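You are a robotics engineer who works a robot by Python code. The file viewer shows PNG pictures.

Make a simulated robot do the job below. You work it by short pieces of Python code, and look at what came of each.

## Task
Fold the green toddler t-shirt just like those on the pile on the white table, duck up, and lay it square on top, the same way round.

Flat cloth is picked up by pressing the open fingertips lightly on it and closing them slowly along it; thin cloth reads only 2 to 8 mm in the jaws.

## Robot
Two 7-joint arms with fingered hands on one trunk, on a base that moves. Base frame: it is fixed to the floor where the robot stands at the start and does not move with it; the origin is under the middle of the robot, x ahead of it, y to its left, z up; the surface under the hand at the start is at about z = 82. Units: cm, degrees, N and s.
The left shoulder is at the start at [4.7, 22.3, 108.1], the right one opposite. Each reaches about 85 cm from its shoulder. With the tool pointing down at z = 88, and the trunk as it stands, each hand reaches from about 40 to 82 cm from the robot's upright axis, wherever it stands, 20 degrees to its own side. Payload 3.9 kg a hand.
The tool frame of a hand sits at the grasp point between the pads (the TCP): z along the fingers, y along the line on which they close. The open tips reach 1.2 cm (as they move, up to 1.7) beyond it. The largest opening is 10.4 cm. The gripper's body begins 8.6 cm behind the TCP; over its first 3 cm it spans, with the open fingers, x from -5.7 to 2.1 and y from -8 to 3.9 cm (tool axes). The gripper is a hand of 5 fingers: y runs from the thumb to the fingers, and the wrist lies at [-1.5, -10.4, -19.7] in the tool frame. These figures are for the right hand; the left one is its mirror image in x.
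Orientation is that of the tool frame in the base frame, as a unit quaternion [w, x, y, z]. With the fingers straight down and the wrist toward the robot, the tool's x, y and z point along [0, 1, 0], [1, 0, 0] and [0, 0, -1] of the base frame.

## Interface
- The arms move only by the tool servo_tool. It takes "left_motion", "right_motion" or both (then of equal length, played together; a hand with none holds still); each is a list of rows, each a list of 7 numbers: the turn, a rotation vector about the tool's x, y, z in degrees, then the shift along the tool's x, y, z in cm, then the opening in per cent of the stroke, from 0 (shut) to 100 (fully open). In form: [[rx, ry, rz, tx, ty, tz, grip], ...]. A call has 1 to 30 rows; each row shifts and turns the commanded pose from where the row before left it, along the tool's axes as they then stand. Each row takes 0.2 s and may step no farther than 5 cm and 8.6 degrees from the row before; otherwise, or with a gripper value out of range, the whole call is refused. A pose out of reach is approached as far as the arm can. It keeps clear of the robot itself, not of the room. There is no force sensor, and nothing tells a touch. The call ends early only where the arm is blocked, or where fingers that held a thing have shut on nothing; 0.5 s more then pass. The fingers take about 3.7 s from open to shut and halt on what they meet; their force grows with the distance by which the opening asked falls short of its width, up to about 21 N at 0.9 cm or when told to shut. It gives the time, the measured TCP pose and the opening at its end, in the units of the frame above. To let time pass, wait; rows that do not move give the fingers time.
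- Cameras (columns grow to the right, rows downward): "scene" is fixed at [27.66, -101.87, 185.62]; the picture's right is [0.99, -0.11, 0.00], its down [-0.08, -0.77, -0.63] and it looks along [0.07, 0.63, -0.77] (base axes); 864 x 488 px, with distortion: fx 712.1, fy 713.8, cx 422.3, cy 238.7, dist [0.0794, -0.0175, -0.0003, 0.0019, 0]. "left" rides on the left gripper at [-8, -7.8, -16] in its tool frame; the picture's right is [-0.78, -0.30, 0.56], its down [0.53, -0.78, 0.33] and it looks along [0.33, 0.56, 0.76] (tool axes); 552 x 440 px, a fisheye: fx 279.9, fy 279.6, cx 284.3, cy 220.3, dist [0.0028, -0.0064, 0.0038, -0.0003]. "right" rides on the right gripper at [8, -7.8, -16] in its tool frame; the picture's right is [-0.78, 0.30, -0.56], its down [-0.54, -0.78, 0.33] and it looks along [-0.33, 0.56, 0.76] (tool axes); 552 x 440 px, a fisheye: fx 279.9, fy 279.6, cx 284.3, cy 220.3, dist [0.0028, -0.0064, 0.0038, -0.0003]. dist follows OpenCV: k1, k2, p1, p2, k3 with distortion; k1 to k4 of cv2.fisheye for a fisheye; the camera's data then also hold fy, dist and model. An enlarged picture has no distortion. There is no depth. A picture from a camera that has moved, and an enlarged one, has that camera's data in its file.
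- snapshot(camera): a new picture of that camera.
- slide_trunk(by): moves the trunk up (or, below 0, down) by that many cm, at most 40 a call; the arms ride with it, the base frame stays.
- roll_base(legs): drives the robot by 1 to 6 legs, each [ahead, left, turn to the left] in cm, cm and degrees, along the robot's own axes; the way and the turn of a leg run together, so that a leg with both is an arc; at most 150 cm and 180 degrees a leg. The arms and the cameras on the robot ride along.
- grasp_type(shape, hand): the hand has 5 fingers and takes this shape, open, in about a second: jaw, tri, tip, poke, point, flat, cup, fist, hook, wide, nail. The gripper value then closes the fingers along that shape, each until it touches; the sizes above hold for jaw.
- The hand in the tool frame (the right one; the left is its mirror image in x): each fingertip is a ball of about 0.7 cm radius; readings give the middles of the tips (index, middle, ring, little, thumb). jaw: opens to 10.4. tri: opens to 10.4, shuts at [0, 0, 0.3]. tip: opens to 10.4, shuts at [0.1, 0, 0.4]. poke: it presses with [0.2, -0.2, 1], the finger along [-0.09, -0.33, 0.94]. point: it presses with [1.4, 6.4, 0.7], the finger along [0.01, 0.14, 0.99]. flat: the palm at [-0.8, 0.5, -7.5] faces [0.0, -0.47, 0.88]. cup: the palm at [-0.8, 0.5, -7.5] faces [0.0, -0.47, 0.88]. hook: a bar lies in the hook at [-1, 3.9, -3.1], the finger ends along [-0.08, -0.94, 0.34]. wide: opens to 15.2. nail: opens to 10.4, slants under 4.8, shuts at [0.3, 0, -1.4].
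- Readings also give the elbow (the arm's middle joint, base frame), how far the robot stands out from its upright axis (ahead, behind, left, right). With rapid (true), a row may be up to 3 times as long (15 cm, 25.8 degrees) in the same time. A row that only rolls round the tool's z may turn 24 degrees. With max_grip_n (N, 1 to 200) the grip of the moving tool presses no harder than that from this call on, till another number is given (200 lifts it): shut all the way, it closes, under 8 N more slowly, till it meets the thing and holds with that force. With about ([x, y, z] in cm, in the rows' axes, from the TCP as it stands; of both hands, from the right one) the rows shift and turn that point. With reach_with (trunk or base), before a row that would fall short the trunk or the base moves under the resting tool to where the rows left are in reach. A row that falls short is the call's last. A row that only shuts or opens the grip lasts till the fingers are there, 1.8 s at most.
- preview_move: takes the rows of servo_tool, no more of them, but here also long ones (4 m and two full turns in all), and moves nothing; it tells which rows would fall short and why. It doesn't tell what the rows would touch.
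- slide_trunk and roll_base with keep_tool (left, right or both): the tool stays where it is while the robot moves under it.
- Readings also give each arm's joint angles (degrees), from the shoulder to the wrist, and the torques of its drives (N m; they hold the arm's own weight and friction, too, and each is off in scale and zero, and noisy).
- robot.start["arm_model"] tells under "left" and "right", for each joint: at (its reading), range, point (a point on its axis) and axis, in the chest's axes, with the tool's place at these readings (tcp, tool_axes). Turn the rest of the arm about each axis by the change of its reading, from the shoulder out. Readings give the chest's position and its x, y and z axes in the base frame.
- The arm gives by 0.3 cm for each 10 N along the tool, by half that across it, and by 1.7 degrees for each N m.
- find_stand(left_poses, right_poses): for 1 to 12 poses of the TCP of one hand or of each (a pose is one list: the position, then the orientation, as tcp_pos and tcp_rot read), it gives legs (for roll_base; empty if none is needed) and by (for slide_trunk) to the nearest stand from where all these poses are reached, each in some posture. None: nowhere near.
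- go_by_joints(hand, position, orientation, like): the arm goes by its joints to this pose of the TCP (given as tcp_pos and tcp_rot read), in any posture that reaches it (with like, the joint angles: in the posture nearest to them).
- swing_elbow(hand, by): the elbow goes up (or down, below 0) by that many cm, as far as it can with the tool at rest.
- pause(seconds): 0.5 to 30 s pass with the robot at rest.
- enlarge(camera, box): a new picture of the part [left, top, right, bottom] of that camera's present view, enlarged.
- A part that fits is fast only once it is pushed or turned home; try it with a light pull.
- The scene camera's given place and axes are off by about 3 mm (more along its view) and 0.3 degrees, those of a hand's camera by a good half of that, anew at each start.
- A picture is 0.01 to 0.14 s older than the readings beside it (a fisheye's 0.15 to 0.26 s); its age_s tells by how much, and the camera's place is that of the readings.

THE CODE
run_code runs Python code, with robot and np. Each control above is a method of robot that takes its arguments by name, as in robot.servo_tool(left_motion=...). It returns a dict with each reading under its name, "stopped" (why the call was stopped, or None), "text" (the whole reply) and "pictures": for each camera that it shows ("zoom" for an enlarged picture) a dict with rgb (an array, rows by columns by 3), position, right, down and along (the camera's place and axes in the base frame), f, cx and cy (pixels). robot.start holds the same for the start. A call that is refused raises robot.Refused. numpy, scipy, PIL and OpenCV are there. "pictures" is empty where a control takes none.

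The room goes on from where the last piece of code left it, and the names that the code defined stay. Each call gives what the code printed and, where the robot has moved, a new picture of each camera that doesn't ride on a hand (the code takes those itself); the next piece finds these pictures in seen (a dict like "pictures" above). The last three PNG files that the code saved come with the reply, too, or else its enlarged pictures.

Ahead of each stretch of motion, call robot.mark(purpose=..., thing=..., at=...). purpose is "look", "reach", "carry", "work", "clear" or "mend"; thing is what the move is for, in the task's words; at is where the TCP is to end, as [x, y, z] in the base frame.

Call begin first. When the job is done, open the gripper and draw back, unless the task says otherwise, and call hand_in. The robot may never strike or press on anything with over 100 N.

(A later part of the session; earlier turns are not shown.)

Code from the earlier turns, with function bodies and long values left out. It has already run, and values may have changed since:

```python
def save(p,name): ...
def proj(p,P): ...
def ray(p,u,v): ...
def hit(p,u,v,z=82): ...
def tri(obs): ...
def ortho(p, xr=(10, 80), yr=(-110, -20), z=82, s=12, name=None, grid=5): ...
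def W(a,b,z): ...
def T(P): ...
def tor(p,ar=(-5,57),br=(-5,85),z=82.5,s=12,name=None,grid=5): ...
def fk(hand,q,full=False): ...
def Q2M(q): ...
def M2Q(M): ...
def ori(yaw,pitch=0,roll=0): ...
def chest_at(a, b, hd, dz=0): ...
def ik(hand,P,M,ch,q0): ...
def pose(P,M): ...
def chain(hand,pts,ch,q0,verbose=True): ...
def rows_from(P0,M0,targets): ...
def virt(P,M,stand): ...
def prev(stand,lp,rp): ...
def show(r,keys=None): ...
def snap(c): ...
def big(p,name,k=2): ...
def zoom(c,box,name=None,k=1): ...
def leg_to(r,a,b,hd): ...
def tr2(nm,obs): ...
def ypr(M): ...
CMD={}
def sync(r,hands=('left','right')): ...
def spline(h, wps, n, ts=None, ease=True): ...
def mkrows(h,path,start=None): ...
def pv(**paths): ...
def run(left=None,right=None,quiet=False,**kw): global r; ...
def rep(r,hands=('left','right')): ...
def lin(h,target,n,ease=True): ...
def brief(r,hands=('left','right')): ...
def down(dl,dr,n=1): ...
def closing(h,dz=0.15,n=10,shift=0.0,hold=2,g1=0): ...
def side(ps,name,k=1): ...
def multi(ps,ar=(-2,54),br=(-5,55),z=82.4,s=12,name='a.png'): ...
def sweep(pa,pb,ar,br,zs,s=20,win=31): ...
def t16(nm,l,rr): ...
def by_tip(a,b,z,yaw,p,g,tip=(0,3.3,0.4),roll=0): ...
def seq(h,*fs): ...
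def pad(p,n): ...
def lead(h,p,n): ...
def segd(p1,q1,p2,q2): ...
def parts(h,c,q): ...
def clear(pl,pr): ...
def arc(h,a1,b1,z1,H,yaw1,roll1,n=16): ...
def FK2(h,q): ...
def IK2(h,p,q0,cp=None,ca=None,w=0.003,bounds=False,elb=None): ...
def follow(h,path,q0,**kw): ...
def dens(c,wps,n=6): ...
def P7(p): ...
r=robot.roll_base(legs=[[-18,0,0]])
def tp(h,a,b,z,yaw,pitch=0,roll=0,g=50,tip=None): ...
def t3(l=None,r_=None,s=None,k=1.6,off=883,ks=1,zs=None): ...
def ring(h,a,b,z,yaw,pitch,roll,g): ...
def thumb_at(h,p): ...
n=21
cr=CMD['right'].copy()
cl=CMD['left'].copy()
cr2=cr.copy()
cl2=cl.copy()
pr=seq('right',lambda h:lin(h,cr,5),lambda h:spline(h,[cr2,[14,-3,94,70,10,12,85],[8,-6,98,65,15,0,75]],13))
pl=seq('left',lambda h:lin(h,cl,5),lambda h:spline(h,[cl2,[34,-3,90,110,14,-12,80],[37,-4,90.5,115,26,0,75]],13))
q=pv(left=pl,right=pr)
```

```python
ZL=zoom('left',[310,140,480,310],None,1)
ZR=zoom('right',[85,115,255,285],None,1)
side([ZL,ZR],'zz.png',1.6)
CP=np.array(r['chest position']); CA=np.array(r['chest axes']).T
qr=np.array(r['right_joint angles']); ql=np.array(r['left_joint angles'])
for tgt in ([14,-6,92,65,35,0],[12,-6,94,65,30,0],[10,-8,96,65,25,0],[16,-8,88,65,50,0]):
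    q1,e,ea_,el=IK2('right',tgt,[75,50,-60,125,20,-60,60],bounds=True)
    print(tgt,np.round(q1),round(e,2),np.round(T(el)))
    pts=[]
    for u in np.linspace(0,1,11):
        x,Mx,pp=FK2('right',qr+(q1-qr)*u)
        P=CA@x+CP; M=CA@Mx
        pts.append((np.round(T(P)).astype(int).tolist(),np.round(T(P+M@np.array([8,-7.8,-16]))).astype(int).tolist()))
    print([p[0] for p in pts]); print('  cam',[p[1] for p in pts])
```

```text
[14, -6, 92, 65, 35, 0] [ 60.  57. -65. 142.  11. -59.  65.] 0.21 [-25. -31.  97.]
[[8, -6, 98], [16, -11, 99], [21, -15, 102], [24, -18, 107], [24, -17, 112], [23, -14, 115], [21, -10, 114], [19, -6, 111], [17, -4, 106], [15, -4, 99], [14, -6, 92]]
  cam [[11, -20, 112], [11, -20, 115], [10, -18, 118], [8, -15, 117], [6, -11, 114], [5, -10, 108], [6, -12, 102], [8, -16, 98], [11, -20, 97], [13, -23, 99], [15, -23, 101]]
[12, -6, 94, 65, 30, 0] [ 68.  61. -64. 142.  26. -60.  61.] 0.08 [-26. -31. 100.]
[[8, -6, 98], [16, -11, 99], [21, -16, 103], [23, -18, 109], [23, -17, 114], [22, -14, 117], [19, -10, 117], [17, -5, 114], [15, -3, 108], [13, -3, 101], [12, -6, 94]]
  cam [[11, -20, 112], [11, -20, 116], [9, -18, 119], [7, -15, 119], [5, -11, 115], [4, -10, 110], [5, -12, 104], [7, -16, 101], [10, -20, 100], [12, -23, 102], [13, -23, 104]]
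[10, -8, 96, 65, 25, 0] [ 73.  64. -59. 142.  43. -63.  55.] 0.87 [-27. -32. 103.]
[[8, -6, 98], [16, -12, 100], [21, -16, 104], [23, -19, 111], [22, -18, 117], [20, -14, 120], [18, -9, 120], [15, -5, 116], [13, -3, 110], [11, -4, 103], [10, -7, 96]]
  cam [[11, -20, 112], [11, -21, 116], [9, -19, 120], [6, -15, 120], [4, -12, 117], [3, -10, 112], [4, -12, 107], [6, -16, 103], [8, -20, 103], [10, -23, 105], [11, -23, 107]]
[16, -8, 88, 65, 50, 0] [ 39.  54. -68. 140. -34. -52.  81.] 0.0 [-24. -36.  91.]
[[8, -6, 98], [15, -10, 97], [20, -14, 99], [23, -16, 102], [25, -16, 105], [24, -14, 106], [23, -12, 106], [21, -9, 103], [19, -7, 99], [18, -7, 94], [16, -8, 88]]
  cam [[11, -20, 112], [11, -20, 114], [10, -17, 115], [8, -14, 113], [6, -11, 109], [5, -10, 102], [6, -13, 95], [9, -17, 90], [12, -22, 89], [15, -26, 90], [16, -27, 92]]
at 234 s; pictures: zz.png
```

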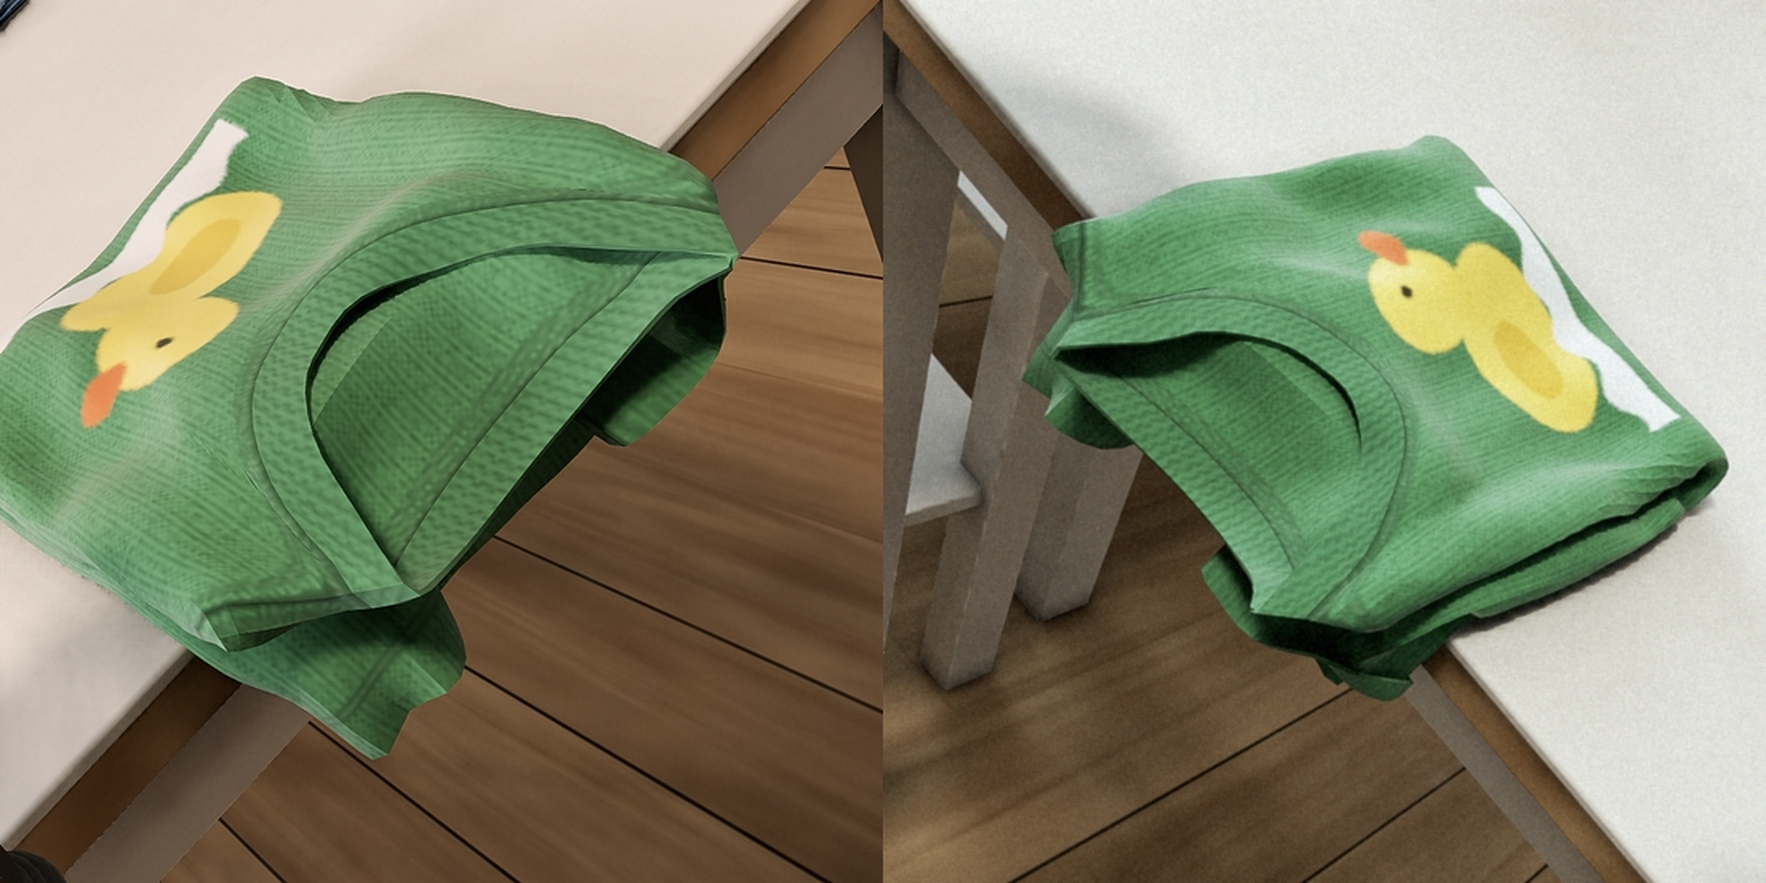

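```python
print('Ltip',t3((420,594),(1056,348),(549,74)))
print('Rtip',t3((738,257),(1252,612),(382,23)))
print('Lsh',t3((222,650),(1054,232),(605,108)))
print('Lhem',t3((385,757),(1022,375)))
print('Lhem2',t3((447,692),(1046,414)))
print('Rflap',t3((625,443),(1203,568)))
print('eye',t3((164,343),(1406,291),(480,186)))
print('waveR',t3((218,119),(1680,417),(299,254)))
print('beak',t3((88,428),(1360,235),(535,217)))
tgt=[12,-9,88,65,50,0]
q1,e,ea_,el=IK2('right',tgt,[40,54,-68,138,-34,-52,81],bounds=True); print(np.round(q1),e)
tgt=[12,-7.5,87,65,50,0]
q1,e,ea_,el=IK2('right',tgt,[40,54,-68,138,-34,-52,81],bounds=True); print(np.round(q1),e)
pts=[]
for u in np.linspace(0,1,11):
    x,Mx,pp=FK2('right',qr+(q1-qr)*u); pts.append(np.round(T(CA@x+CP)).astype(int).tolist())
print(pts)
```

```text
Ltip (array([29.6, -4.3, 82.6]), array([0.2, 0.2, 0.1]))
Rtip (array([20.2, -4.9, 83. ]), array([0.2, 0.1, 0.2]))
Lsh (array([33. , -2.3, 83.3]), array([0.3, 0.2, 0.2]))
Lhem (array([32.2, -2.7, 77.6]), array([0.1, 0.1]))
Lhem2 (array([30.2, -3.3, 78.3]), array([0.1, 0.1]))
Rflap (array([23.3, -3.1, 79.3]), array([0.1, 0.1]))
eye (array([27.5,  5.1, 84.9]), array([0.2, 0.1, 0.1]))
waveR (array([19.5, 11.5, 85.1]), array([0.2, 0.2, 0.1]))
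beak (array([30.4,  5.8, 84.3]), array([0.2, 0.2, 0.1]))
[ 36.  65. -66. 142. -39. -46.  90.] 0.15953677278436718
[ 36.  63. -66. 139. -39. -45.  90.] 0.0006324262521661084
[[8, -6, 98], [14, -10, 97], [19, -13, 98], [22, -14, 100], [22, -14, 103], [22, -13, 104], [20, -10, 103], [18, -8, 100], [16, -7, 96], [14, -7, 92], [12, -7, 87]]
at 234 s; pictures: none, as the robot has not moved
```

```python
robot.mark(purpose="reach",thing="green t-shirt: collar end of the folded packet",at=[float(x) for x in W(20.5,-1.3,83)])
p7=P7(tgt)
try:
    r=robot.go_by_joints(hand='right',position=p7[:3],orientation=p7[3:],like=[float(x) for x in q1])
    print(r['stopped'],r['t'],r['right_joint angles'],T(np.array(r['right_tcp_pos'])),r['chest position'])
    sync(r,('right',)); CMD['right'][6]=75; print(CMD)
    L1=snap('left');R1=snap('right')
    side([L1,R1],'hands.png',1.5)
except robot.Refused as e: print('refused',e)
```

```text
None 239.0 [37.3, 62.9, -66.9, 139.1, -38.5, -45.4, 90.2] [12.  -7.5 87. ] [65.1, 12.21, 108.56]
{'left': array([ 37. ,  -4. ,  90.5, 115. ,  26. ,  -0. ,  75. ]), 'right': array([12. , -7.5, 87. , 65.1, 50.1, -0. , 75. ])}
at 239 s; pictures: scene, hands.png
```

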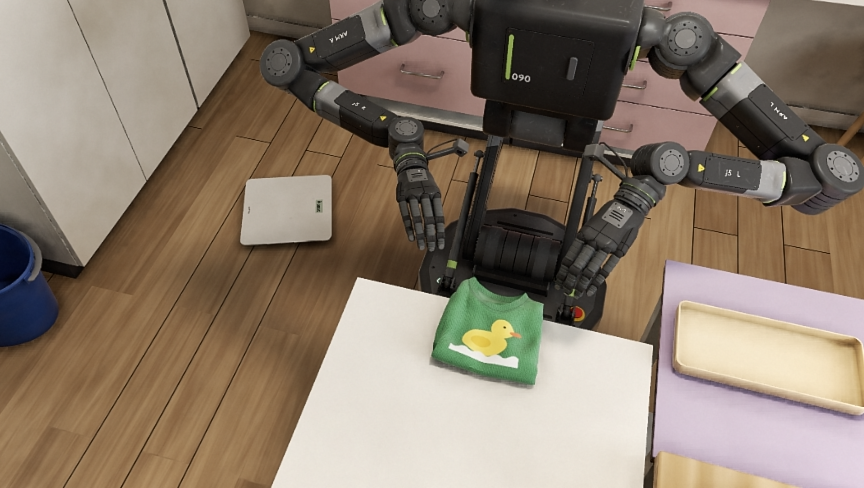

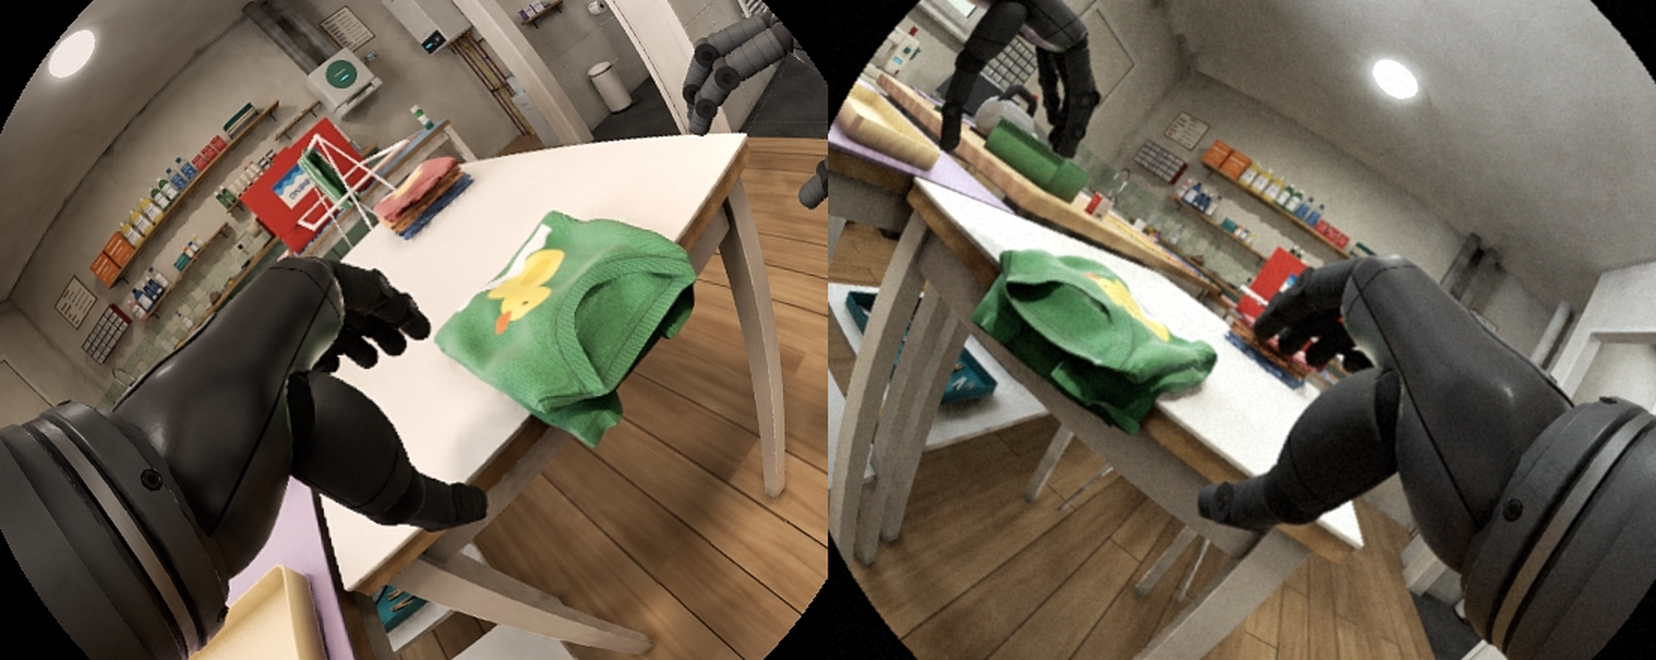

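```python
ZR0=ZR
ZR=zoom('right',[80,145,270,335],None,1)
side([ZL,ZR],'zz.png',1.6)
```

```text
at 239 s; pictures: zz.png
```

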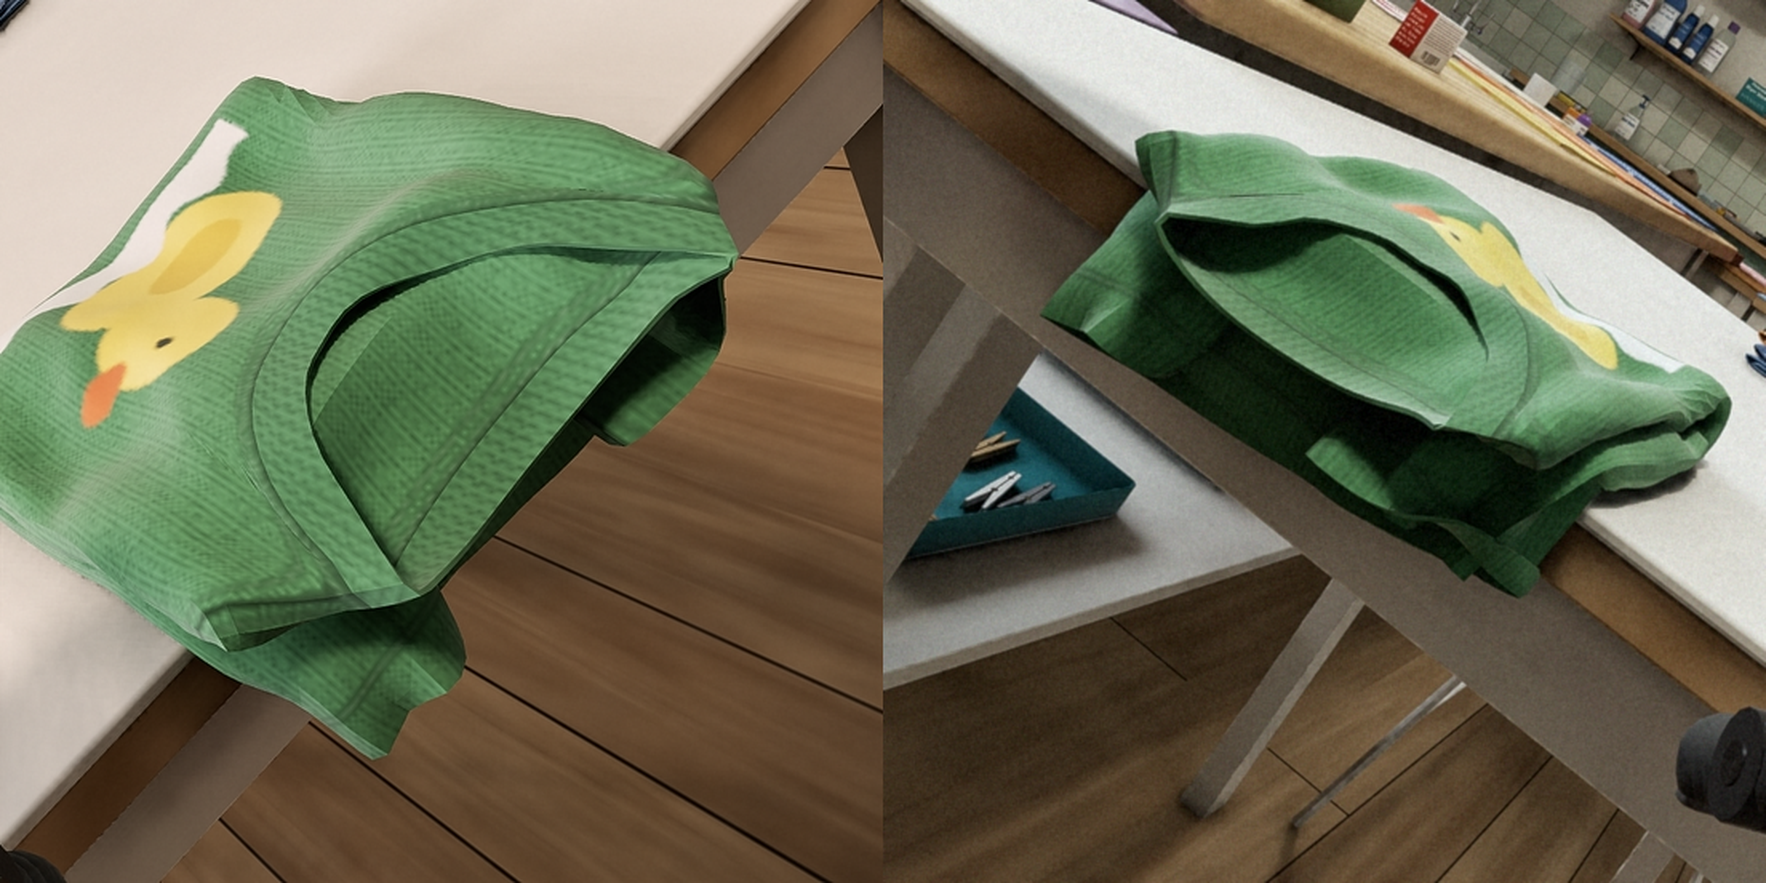

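```python
def bz(l,r_):
    o=[]
    for p,u,v in ((ZL,l[0]/1.6,l[1]/1.6),(ZR,(r_[0]-883)/1.6,r_[1]/1.6)):
        A=T(hit(p,u,v,60)); B=T(np.array(p['position'])); o.append((B[1:],(A-B)[1:]))
    s=np.linalg.solve(np.array([o[0][1],-o[1][1]]).T,o[1][0]-o[0][0]); return np.round(o[0][0]+s[0]*o[0][1],1)
print('top edge',bz((100,748),(1700,610)))
print('top lower',bz((140,772),(1650,662)))
print('apron low',bz((230,803),(1550,738)))
print('hem',bz((560,470),(1250,432)))
print('Lhem',t3((385,757),(1042,315)))
print('Lhem2',t3((447,692),(1082,335)))
print('Rflap',t3((625,443),(1307,455)))
print('Rtip',t3((738,257),(1440,428)),'Ltip',t3((420,594),(1160,215)))
def t3r(a,b):
    P,e=tri([(ZR0,(a[0]-883)/1.6,a[1]/1.6),(ZR,(b[0]-883)/1.6,b[1]/1.6)]); return np.round(T(P),1),np.round(e,2)
print('Rhem corner',t3r((1385,700),(1520,596)),t3r((1337,684),(1463,580)), 'Rsh',t3r((1365,632),(1540,468)))
```

```text
top edge [ 0.1 81.7]
top lower [ 1.  79.2]
apron low [ 1.8 75. ]
hem [-1.5 78.4]
Lhem (array([32.2, -2.7, 77.8]), array([0.1, 0.1]))
Lhem2 (array([30.3, -3.3, 78.5]), array([0.1, 0.1]))
Rflap (array([23.3, -3.1, 79.6]), array([0.1, 0.1]))
Rtip (array([20.3, -4.7, 82.9]), array([0.1, 0.1])) Ltip (array([29.7, -4.2, 82.6]), array([0.2, 0.2]))
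Rhem corner (array([16.8, -1.7, 79.6]), array([0., 0.])) (array([18.1, -2.4, 79.3]), array([0., 0.])) Rsh (array([18.1, -2.9, 83.1]), array([0., 0.]))
at 239 s; pictures: none, as the robot has not moved
```

```python
def th(h,a,b,z,yaw,pitch,g,roll=0):
    return tp(h,a,b,z,yaw,pitch,roll,g,tip=(0,-0.8-5.15*g/100,0.28))
def fing_at(h,p):
    return np.round(T(W(*p[:3])+ori(*p[3:6])@np.array([-1.1 if h=='right' else 1.1,0.75+5.15*p[6]/100,0.4])),1)
pr=spline('right',[th('right',17.5,-8.5,78.5,65,68,86),th('right',19.6,-4.8,76.6,65,78,90),th('right',20.6,-0.2,76.6,65,80,90)],20)
pl=spline('left',[th('left',34.5,-8.8,79.5,115,58,86),th('left',31.6,-5.2,75.9,115,76,92),th('left',30.3,-0.3,75.9,115,80,94)],20)
print([thumb_at('right',p).tolist() for p in pr[1::2]]); print([fing_at('right',p).tolist() for p in pr[1::2]])
print([thumb_at('left',p).tolist() for p in pl[1::2]]); print([fing_at('left',p).tolist() for p in pl[1::2]])
q=pv(left=pl,right=pr); clear(pl,pr)
```

```text
[[11.7, -10.0, 82.6], [13.0, -9.8, 81.8], [14.5, -9.5, 80.8], [16.0, -9.1, 79.7], [17.4, -8.6, 78.6], [18.5, -7.3, 77.4], [19.4, -5.4, 76.6], [20.0, -3.5, 76.5], [20.4, -1.5, 76.5], [20.6, -0.2, 76.6]]
[[13.2, -4.2, 90.0], [14.3, -4.2, 89.6], [15.7, -4.3, 89.2], [17.0, -4.4, 88.7], [18.1, -4.4, 88.2], [18.9, -3.9, 87.6], [19.4, -2.6, 87.2], [19.9, -1.0, 87.2], [20.3, 0.8, 87.2], [20.4, 2.1, 87.2]]
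[[38.4, -8.3, 87.2], [37.8, -8.9, 85.7], [36.9, -9.2, 83.8], [35.9, -9.3, 81.8], [34.8, -8.9, 79.8], [33.5, -8.0, 77.8], [32.2, -6.2, 76.2], [31.3, -4.4, 75.8], [30.6, -2.0, 75.8], [30.3, -0.3, 75.9]]
[[35.9, -0.3, 91.7], [35.4, -1.1, 91.0], [34.7, -2.0, 90.2], [34.0, -2.6, 89.3], [33.3, -3.1, 88.4], [32.5, -3.3, 87.5], [31.8, -2.8, 86.7], [31.2, -1.6, 86.6], [30.7, 0.4, 86.8], [30.4, 2.0, 86.9]]
every row is in reach

min clearance (np.float64(4.8), 19, 'cam', 'cam') end (np.float64(4.8), 19, 'cam', 'cam')
at 239 s; pictures: scene
```

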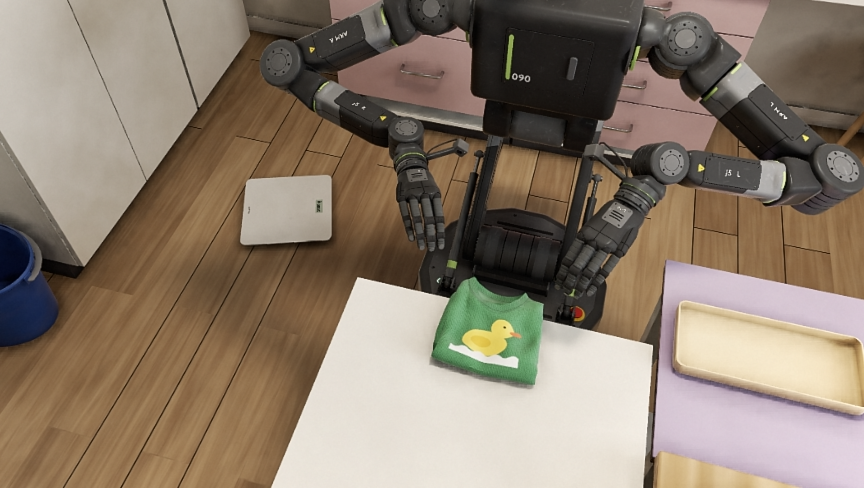

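```python
run(pl,pr)
L1=snap('left');R1=snap('right')
side([L1,R1],'hands.png',1.5)
ZL=zoom('left',[215,160,435,380],None,1)
ZR=zoom('right',[135,160,355,380],None,1)
side([ZL,ZR],'zz.png',1.6)
```

```text
left t 243.6 at [30.0, 0.28, 81.59, 115.65, 79.9, 0.61] err [-0.0, -0.06, 0.09, 0.65, -0.1, 0.61] gap 9.57
   q [20.5, 32.5, -53.1, 99.9, -115.0, -42.9, 140.4] tau [8.33, 4.04, 4.19, 5.99, -0.35, -0.65, 0.02]
   tips [[-0.54, 5.42, 0.37], [1.12, 5.56, 0.43], [2.82, 5.7, -0.05], [4.32, 5.34, -1.69], [0.06, -5.6, 0.37]]
right t 243.6 at [20.93, 0.39, 82.01, 65.54, 79.78, 0.63] err [0.05, -0.02, 0.01, 0.54, -0.22, 0.63] gap 9.22
   q [33.3, 32.7, -69.9, 98.2, -102.7, -51.0, 133.7] tau [7.77, 0.76, 5.23, 6.1, -0.59, -0.44, -0.01]
   tips [[0.58, 5.43, 0.38], [-1.07, 5.29, 0.48], [-2.65, 5.39, -0.04], [-4.36, 5.37, -1.73], [0.01, -5.46, 0.33]]
at 244 s; pictures: scene, hands.png, zz.png
```

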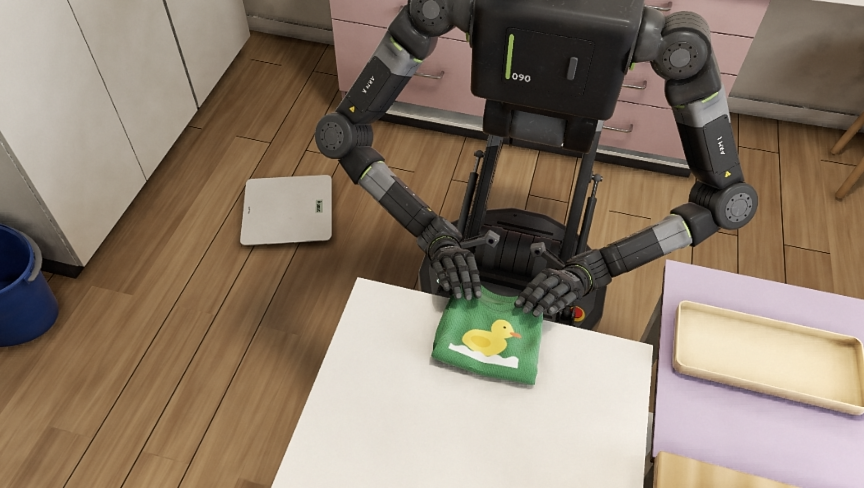

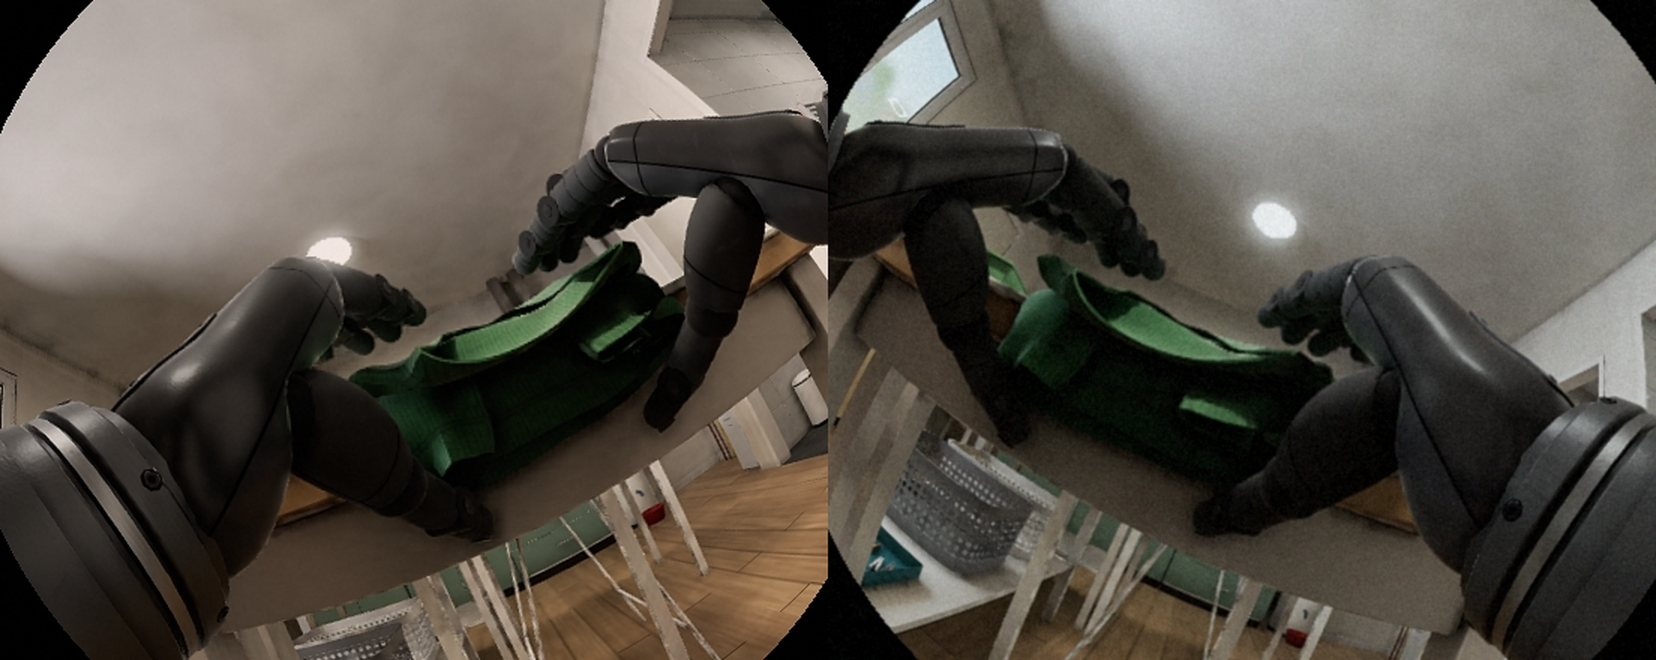

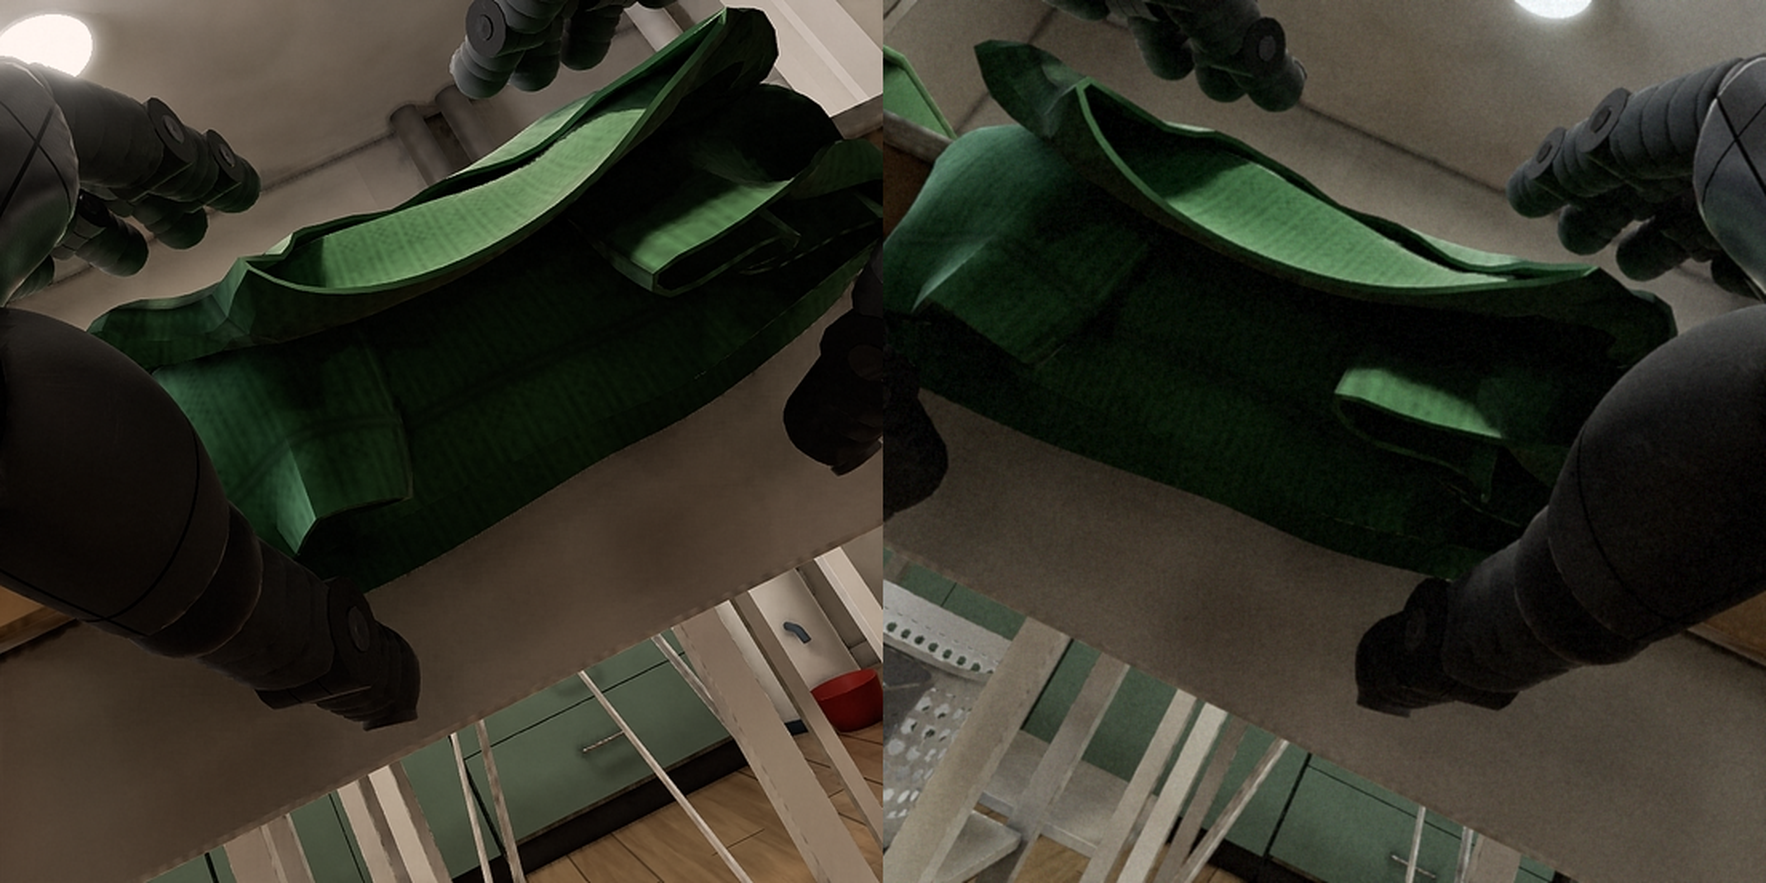

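```python
ts=None
pr=spline('right',[th('right',20.6,-0.15,77.4,65,80,86),th('right',20.5,-1.0,78.1,65,80,79),th('right',20.4,-1.7,78.9,65,80,71),th('right',20.4,-1.7,80.0,65,80,60),th('right',20.5,-1.4,81.2,65,78,46)],14)
pl=spline('left',[th('left',30.3,-0.25,76.7,115,80,90),th('left',30.4,-1.1,77.4,115,80,83),th('left',30.5,-1.9,78.3,115,80,75),th('left',30.5,-1.9,79.7,115,80,62),th('left',30.4,-1.4,81.2,115,78,46)],14)
print([thumb_at('right',p).tolist() for p in pr]); print([thumb_at('left',p).tolist() for p in pl]); print(fing_at('right',pr[-1]),fing_at('left',pl[-1]))
q=pv(left=pl,right=pr); clear(pl,pr)
if 'every row' in q['text']:
    run(pl,pr)
    ZL=zoom('left',[215,160,435,380],None,1)
    ZR=zoom('right',[135,160,355,380],None,1)
    def brighten(p,g=0.55):
        q_=dict(p); q_['rgb']=(255*(p['rgb']/255.)**g).astype(np.uint8); return q_
    side([brighten(ZL),brighten(ZR)],'zz.png',1.6)
    ZS=zoom('scene',[400,270,580,420],'z.png',1)
```

```text
[[20.6, -0.2, 76.8], [20.6, -0.2, 77.1], [20.6, -0.1, 77.4], [20.6, -0.3, 77.6], [20.5, -0.7, 77.9], [20.5, -1.1, 78.1], [20.4, -1.5, 78.5], [20.4, -1.7, 78.9], [20.4, -1.7, 79.7], [20.4, -1.7, 80.3], [20.4, -1.6, 80.7], [20.5, -1.5, 80.9], [20.5, -1.4, 81.1], [20.5, -1.4, 81.2]]
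[[30.3, -0.3, 76.1], [30.3, -0.3, 76.4], [30.3, -0.3, 76.8], [30.3, -0.6, 77.0], [30.4, -1.0, 77.3], [30.4, -1.4, 77.6], [30.5, -1.8, 78.0], [30.5, -1.9, 78.7], [30.5, -1.9, 79.6], [30.5, -1.8, 80.1], [30.5, -1.7, 80.6], [30.4, -1.6, 80.9], [30.4, -1.5, 81.1], [30.4, -1.4, 81.2]]
[20.1  0.4 87.3] [30.8  0.4 87.3]
every row is in reach

min clearance (np.float64(4.8), 0, 'cam', 'cam') end (np.float64(5.4), 13, 'cam', 'cam')
left t 246.8 at [30.25, -1.19, 84.47, 114.84, 78.11, -0.16] err [0.01, -0.14, 0.11, -0.16, 0.11, -0.16] gap 4.55
   q [17.2, 34.4, -49.1, 109.0, -107.7, -37.2, 131.6] tau [7.74, 3.88, 3.8, 5.63, -0.52, -0.75, 0.07]
   tips [[-0.62, 3.03, 0.34], [1.14, 2.99, 0.44], [2.68, 2.95, 0.0], [4.36, 3.21, -1.19], [-0.09, -2.87, 0.26]]
right t 246.8 at [20.65, -1.1, 84.33, 64.97, 77.98, 0.06] err [-0.01, -0.05, -0.03, -0.03, -0.02, 0.06] gap 4.76
   q [31.6, 35.4, -67.6, 106.4, -96.7, -47.6, 126.0] tau [7.98, 0.89, 4.95, 5.92, -0.78, -0.45, 0.03]
   tips [[0.56, 3.14, 0.39], [-1.15, 3.18, 0.39], [-2.67, 3.06, -0.01], [-4.36, 3.62, -1.15], [0.04, -3.22, 0.31]]
at 247 s; pictures: scene, zz.png, z.png
```

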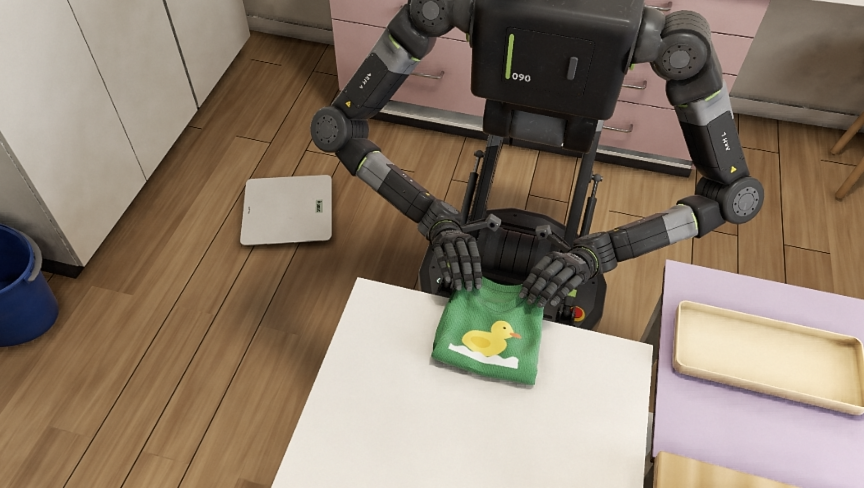

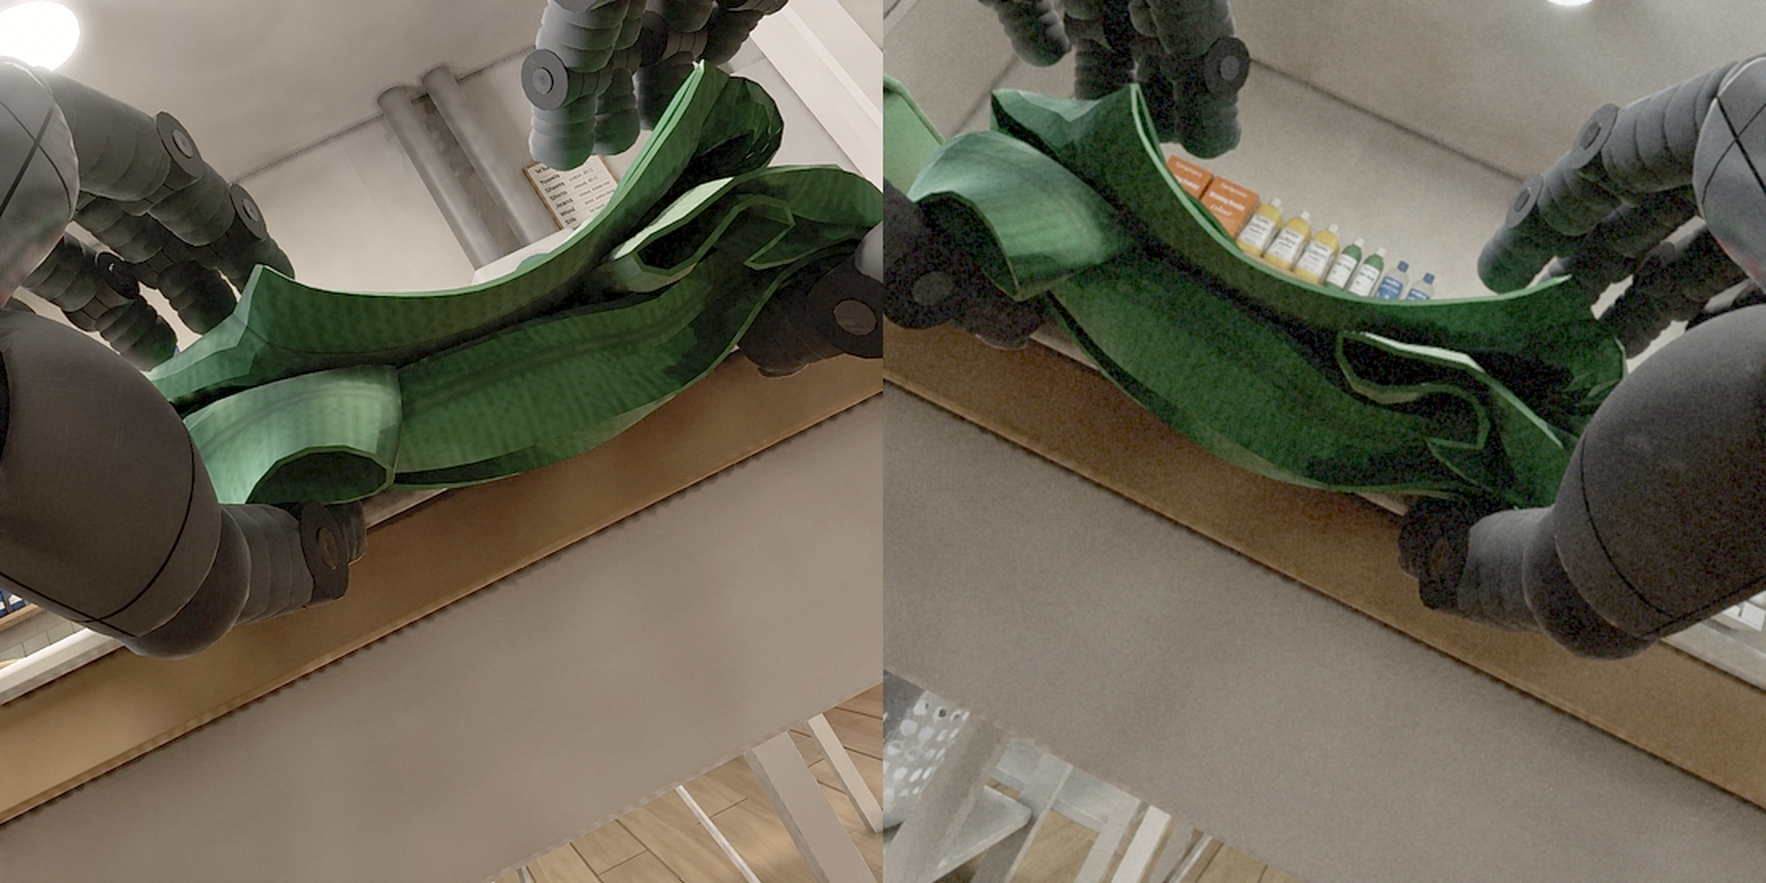

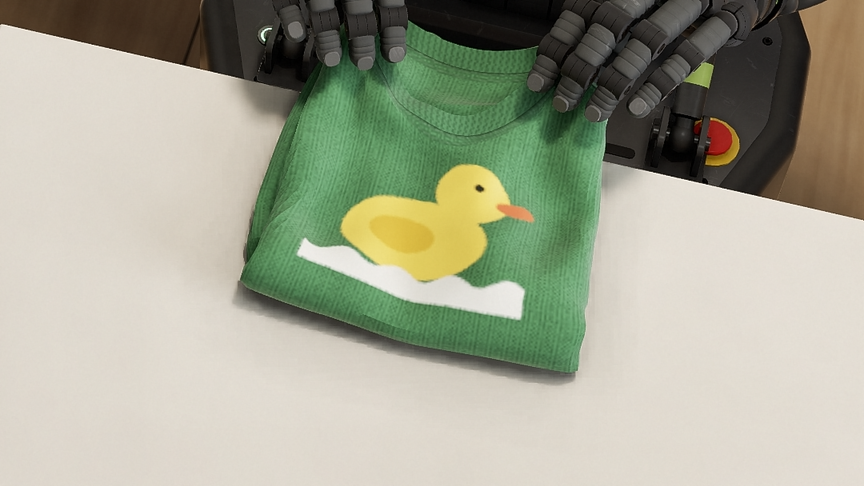

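```python
robot.mark(purpose="reach",thing="green t-shirt: grip all layers at the collar end",at=[float(x) for x in W(20.5,-1.2,83)])
n=11
pr=np.array([th('right',20.5,-1.4+0.3*u,81.2+0.9*u,65,78-2*u,46*(1-u)) for u in np.linspace(0,1,n+1)[1:]])
pl=np.array([th('left',30.4,-1.4+0.35*u,81.2+0.85*u,115,78-2*u,46*(1-u)) for u in np.linspace(0,1,n+1)[1:]])
pr=pad(pr,14); pl=pad(pl,14)
run(pl,pr)
ZL=zoom('left',[215,160,435,380],None,1)
ZR=zoom('right',[135,160,355,380],None,1)
side([brighten(ZL),brighten(ZR)],'zz.png',1.6)
ZS=zoom('scene',[400,270,580,420],'z.png',1)
multi([ZS],ar=(10,40),br=(-10,25),s=20,z=84.5,name='top.png')
```

```text
left t 251.0 at [30.42, -1.25, 83.08, 116.05, 76.11, 1.18] err [-0.01, -0.12, 0.19, 1.05, 0.11, 1.18] gap 0.96
   q [16.8, 34.7, -49.4, 108.3, -107.1, -36.6, 131.3] tau [7.68, 3.26, 3.55, 5.68, -0.53, -0.67, 0.09]
   tips [[-0.73, 1.28, 0.42], [1.07, 1.33, 0.3], [2.73, 0.8, 0.05], [4.32, 0.86, -1.25], [-0.21, -0.56, 0.13]]
right t 251.0 at [20.54, -1.14, 82.96, 64.5, 75.94, -0.24] err [0.07, 0.03, 0.02, -0.5, -0.06, -0.24] gap 0.9
   q [31.1, 35.6, -67.8, 105.7, -96.0, -46.8, 125.9] tau [7.46, 1.27, 4.53, 4.88, -0.51, -0.23, 0.02]
   tips [[0.59, 1.38, 0.38], [-1.13, 1.22, 0.33], [-2.8, 0.89, -0.05], [-4.19, 0.93, -1.17], [0.08, -0.71, 0.15]]
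at 252 s; pictures: scene, zz.png, z.png, top.png
```

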